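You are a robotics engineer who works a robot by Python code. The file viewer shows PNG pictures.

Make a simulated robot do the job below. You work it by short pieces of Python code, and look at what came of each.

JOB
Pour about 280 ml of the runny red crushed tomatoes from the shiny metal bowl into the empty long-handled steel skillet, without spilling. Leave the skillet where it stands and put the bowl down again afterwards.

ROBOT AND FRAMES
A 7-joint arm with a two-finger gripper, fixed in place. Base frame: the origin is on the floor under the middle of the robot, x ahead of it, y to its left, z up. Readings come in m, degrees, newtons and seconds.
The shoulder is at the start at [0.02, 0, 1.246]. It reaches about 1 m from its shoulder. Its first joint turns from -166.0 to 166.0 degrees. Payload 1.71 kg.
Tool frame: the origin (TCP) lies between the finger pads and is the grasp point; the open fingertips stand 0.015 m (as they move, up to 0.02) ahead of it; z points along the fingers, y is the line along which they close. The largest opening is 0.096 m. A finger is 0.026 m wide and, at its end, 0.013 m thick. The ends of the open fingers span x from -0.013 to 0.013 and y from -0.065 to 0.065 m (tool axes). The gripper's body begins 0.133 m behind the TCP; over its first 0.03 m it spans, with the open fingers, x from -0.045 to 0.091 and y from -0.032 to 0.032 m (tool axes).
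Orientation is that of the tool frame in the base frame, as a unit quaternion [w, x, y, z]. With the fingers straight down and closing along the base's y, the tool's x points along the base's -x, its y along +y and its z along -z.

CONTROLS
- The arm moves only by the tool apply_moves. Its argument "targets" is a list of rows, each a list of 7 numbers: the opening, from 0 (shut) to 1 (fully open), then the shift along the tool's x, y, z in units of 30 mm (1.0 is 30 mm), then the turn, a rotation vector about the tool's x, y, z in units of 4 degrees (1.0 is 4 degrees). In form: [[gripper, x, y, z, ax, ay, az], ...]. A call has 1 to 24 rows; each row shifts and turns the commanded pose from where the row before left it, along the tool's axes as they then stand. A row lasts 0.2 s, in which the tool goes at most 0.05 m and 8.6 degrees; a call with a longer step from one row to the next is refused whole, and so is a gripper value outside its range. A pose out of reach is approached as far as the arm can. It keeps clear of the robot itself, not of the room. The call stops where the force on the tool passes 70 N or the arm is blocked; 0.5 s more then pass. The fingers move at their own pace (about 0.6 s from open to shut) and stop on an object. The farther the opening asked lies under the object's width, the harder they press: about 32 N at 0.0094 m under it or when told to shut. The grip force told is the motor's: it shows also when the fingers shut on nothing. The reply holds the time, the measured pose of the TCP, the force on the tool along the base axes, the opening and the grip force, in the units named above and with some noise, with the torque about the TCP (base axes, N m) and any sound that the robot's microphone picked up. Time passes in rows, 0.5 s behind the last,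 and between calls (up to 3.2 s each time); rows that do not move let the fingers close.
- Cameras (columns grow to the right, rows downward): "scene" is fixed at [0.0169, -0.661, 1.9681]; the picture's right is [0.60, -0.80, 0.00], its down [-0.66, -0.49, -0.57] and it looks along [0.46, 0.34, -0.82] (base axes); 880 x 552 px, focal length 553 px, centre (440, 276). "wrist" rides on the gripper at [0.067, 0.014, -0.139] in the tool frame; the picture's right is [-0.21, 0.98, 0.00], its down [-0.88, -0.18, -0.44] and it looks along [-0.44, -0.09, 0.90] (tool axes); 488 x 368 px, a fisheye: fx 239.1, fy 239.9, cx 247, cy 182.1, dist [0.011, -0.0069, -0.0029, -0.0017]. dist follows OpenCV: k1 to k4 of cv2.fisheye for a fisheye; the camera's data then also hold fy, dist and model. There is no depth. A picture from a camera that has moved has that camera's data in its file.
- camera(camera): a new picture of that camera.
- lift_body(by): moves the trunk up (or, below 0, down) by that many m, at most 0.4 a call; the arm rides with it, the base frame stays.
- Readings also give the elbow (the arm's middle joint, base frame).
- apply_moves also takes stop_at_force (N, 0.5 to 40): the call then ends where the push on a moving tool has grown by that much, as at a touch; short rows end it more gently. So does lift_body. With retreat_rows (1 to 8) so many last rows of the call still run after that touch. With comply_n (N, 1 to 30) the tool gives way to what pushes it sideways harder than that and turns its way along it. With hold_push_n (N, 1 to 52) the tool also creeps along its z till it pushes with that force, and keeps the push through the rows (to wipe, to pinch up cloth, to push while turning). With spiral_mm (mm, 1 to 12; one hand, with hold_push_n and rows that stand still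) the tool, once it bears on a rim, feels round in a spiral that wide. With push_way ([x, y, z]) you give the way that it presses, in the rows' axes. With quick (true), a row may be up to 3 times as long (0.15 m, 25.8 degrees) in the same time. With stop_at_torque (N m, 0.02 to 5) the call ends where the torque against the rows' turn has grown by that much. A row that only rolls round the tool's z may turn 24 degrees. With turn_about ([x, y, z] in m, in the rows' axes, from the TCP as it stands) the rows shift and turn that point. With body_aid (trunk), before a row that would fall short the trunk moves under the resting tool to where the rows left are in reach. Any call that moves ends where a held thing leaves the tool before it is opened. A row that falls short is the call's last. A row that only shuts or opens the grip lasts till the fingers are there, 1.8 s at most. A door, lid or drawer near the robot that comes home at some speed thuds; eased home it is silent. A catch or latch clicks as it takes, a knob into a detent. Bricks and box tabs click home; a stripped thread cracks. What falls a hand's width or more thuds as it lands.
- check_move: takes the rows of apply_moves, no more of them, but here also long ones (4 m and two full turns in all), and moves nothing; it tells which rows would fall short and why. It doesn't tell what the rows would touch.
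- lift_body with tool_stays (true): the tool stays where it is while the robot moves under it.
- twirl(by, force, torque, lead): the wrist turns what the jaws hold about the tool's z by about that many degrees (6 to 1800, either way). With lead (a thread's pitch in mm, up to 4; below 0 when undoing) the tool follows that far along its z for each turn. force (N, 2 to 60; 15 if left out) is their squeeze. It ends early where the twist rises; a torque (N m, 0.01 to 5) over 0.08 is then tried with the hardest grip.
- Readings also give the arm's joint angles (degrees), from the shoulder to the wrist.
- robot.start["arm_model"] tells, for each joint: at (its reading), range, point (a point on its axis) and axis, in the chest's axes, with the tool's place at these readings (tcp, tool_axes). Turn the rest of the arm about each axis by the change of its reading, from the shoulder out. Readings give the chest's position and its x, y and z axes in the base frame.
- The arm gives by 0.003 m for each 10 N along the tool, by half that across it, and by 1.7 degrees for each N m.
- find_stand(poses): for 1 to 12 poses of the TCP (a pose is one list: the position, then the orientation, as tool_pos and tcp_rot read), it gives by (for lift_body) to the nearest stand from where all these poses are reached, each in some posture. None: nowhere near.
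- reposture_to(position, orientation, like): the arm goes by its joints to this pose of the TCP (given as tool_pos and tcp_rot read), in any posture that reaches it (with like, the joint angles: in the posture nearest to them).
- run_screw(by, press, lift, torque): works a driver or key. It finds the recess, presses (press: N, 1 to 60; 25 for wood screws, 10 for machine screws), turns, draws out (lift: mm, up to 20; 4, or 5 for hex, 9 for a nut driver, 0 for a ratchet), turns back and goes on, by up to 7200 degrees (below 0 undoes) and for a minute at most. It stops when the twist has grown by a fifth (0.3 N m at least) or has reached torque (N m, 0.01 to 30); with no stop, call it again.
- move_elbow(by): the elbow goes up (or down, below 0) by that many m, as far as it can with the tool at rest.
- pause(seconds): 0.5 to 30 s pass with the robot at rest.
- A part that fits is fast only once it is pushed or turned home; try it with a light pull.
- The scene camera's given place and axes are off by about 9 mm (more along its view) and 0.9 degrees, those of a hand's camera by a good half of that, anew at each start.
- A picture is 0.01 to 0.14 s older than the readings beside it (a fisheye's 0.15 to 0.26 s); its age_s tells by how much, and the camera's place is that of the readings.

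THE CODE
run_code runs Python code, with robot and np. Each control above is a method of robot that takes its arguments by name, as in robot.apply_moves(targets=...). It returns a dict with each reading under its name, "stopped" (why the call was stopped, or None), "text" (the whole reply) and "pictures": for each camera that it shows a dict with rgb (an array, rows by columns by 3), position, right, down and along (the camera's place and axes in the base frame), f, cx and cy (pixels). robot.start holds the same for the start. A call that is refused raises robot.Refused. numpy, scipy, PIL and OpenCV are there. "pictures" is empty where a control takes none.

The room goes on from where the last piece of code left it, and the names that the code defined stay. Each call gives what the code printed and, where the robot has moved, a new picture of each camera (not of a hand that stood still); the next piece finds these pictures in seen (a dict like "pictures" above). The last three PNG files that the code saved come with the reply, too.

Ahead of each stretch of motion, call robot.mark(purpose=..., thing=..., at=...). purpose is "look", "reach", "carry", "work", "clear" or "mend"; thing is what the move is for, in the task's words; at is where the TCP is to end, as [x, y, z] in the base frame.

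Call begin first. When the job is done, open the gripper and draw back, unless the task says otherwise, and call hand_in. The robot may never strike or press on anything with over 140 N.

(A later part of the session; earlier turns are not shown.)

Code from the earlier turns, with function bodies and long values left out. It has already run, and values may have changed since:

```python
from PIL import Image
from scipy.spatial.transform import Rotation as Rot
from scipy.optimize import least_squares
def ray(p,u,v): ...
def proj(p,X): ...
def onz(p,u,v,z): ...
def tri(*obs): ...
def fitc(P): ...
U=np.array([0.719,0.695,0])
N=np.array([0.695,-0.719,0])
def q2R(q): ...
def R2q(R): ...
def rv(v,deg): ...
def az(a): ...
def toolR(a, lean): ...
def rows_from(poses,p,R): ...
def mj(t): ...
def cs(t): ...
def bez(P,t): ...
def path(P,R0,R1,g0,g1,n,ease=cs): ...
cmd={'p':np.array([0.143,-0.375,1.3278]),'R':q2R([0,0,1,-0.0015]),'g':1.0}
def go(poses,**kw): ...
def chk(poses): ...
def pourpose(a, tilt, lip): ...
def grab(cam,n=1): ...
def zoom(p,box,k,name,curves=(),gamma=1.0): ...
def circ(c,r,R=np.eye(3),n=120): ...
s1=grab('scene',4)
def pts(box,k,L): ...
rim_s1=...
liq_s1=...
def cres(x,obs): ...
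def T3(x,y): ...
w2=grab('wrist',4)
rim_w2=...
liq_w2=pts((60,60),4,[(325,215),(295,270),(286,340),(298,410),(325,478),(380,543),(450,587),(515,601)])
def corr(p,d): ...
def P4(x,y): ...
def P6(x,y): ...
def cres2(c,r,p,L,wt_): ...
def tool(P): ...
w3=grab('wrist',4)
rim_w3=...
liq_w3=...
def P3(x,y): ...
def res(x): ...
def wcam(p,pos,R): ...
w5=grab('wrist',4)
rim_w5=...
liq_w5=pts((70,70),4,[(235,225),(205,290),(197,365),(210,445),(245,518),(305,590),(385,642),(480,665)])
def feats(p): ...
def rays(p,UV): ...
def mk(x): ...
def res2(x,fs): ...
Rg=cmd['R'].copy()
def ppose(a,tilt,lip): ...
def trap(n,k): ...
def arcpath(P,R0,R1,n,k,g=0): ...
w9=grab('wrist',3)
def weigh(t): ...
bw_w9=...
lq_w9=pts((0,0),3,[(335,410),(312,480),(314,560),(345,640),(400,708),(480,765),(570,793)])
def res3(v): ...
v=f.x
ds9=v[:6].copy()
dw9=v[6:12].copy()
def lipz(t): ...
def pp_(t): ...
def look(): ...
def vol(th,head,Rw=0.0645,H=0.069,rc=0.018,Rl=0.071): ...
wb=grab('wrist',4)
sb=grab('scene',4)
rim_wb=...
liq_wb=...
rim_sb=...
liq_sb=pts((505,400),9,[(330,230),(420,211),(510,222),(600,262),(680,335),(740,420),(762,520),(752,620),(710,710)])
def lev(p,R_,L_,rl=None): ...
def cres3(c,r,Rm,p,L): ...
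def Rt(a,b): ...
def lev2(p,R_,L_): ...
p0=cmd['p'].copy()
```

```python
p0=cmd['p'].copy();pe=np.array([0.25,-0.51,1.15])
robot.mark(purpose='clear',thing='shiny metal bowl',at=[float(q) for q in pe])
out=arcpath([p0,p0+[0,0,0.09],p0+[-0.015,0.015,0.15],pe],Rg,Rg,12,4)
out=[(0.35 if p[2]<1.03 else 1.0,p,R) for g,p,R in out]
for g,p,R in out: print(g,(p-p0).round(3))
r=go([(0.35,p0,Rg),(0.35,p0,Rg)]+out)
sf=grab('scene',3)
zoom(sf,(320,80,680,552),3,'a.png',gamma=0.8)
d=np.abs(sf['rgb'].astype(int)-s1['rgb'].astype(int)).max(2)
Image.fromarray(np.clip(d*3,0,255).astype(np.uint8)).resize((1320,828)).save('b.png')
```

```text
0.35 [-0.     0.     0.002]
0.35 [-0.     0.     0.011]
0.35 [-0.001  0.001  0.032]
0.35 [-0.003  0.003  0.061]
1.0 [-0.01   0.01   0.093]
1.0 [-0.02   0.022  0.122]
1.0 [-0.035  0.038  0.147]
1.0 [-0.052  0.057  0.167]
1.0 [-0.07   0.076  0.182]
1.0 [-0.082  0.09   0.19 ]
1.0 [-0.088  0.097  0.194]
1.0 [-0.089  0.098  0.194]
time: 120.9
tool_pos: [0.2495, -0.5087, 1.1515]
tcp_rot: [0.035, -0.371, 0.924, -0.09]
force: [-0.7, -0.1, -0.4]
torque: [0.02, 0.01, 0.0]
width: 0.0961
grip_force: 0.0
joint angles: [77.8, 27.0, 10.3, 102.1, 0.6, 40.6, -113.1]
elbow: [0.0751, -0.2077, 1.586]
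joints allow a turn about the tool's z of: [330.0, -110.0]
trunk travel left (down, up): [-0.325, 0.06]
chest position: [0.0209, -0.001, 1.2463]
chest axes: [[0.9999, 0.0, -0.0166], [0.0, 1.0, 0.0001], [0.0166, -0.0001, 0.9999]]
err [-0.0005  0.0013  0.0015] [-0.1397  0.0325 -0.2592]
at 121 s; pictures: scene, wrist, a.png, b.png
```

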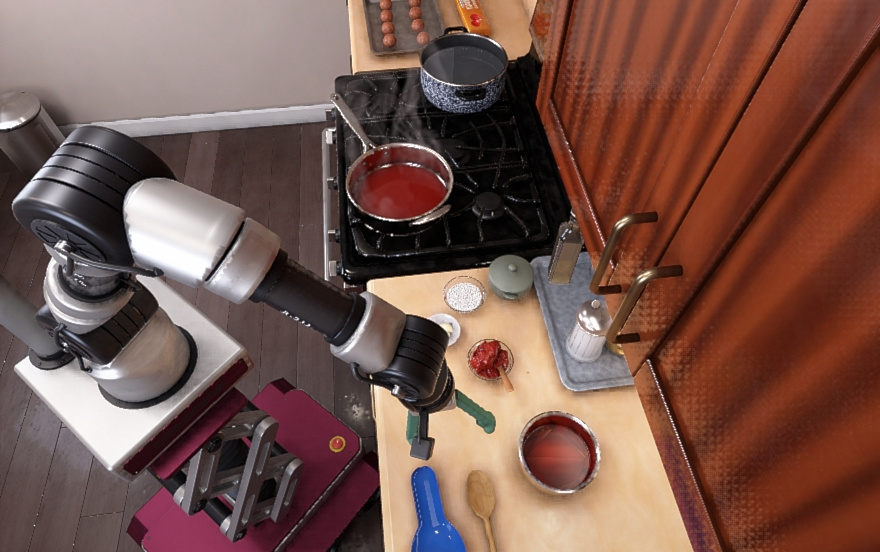

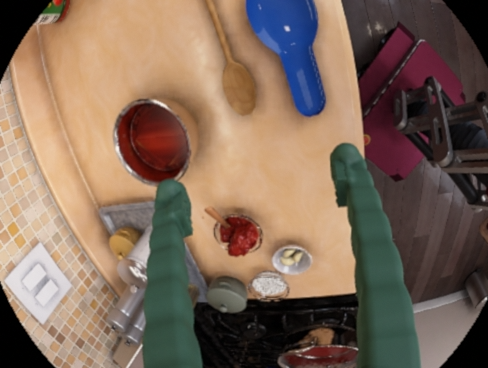

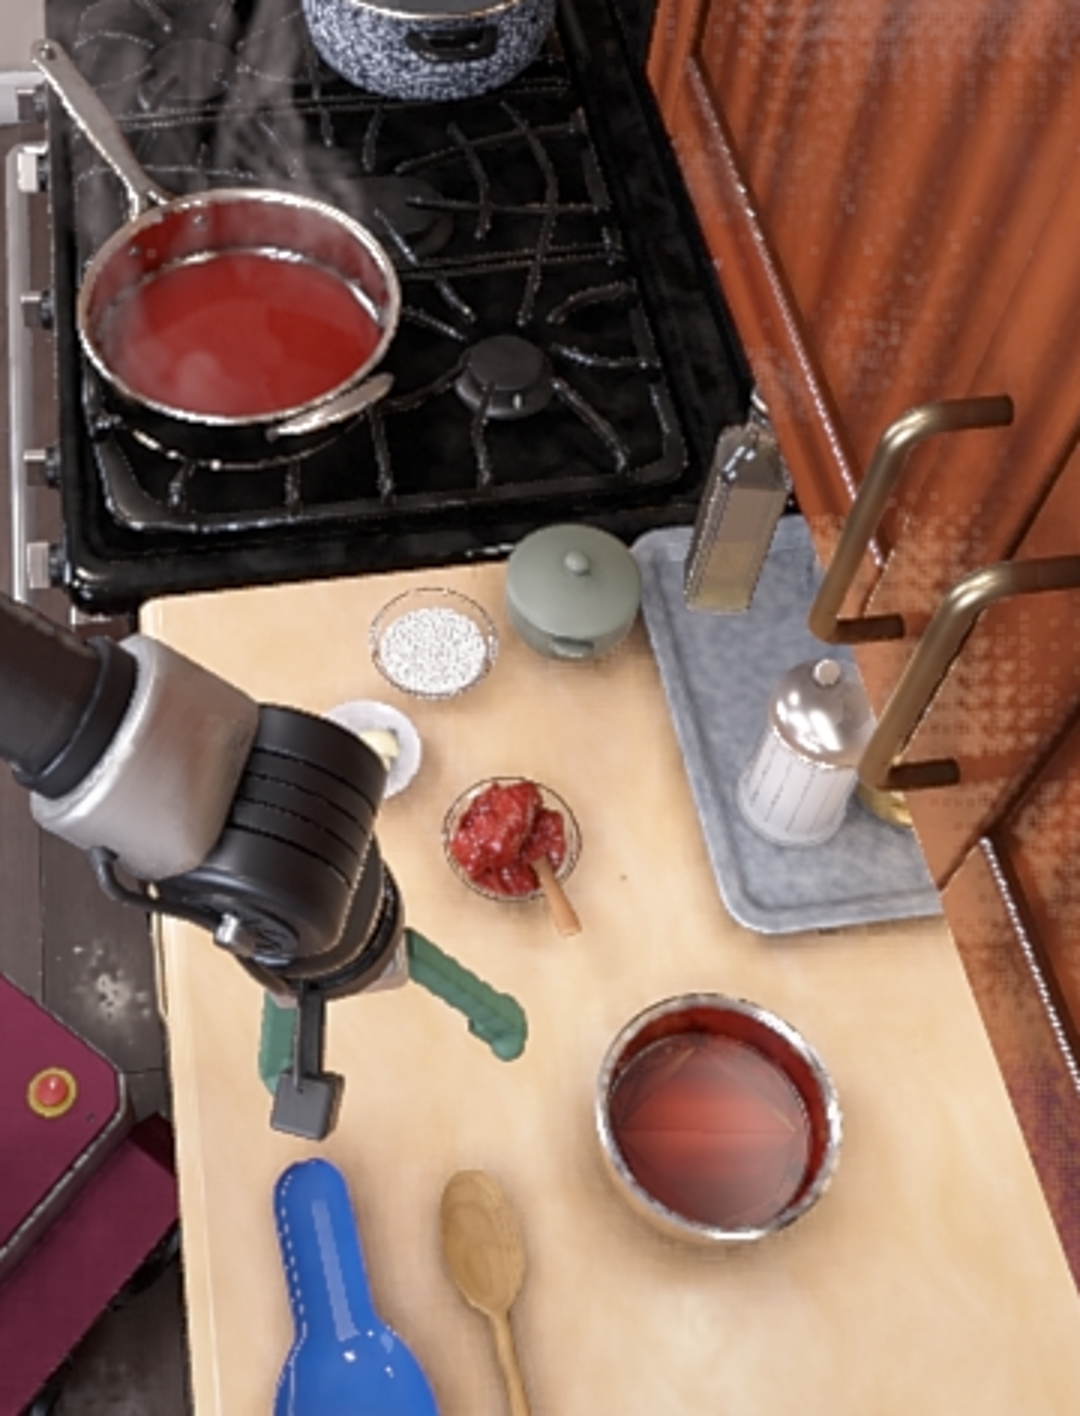

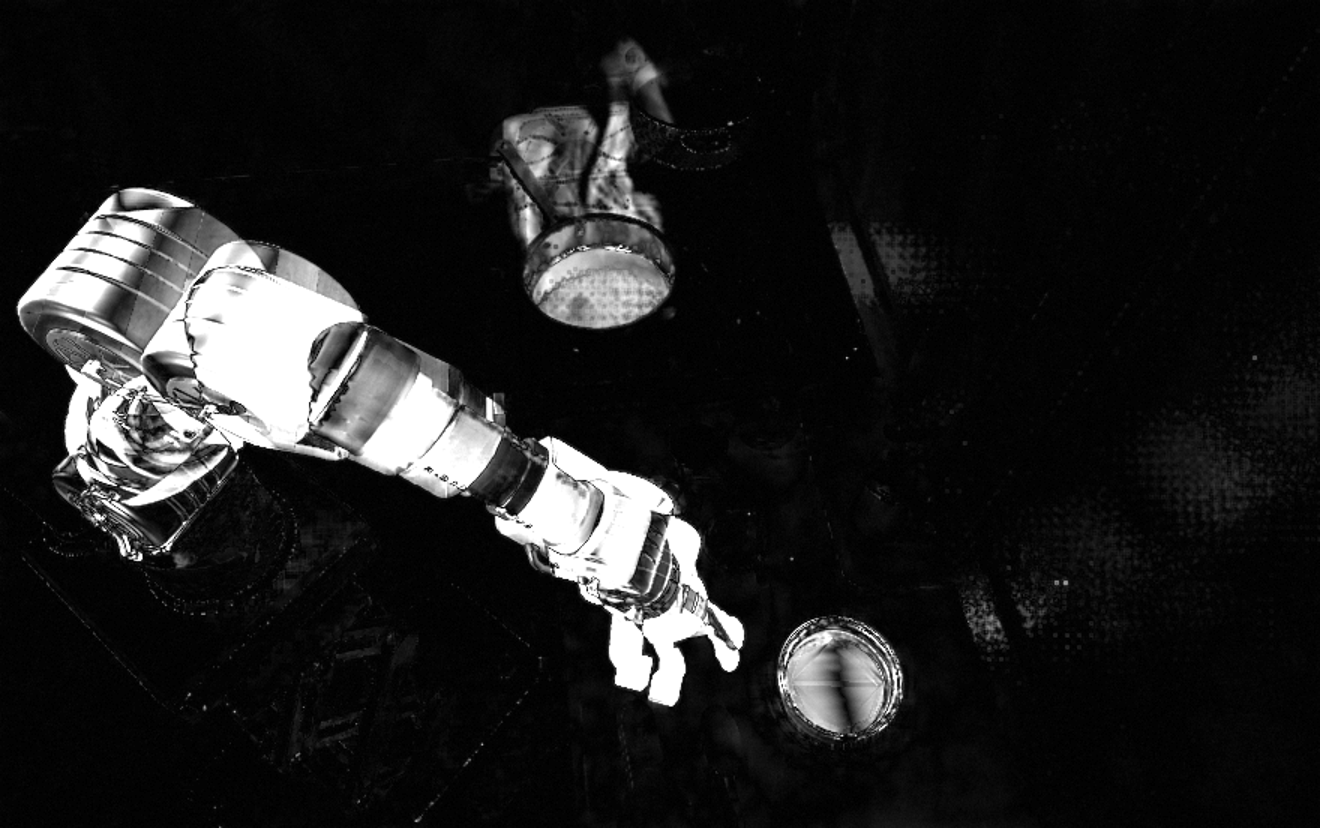

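Request:
hand_in()

```text
Handed in.
```

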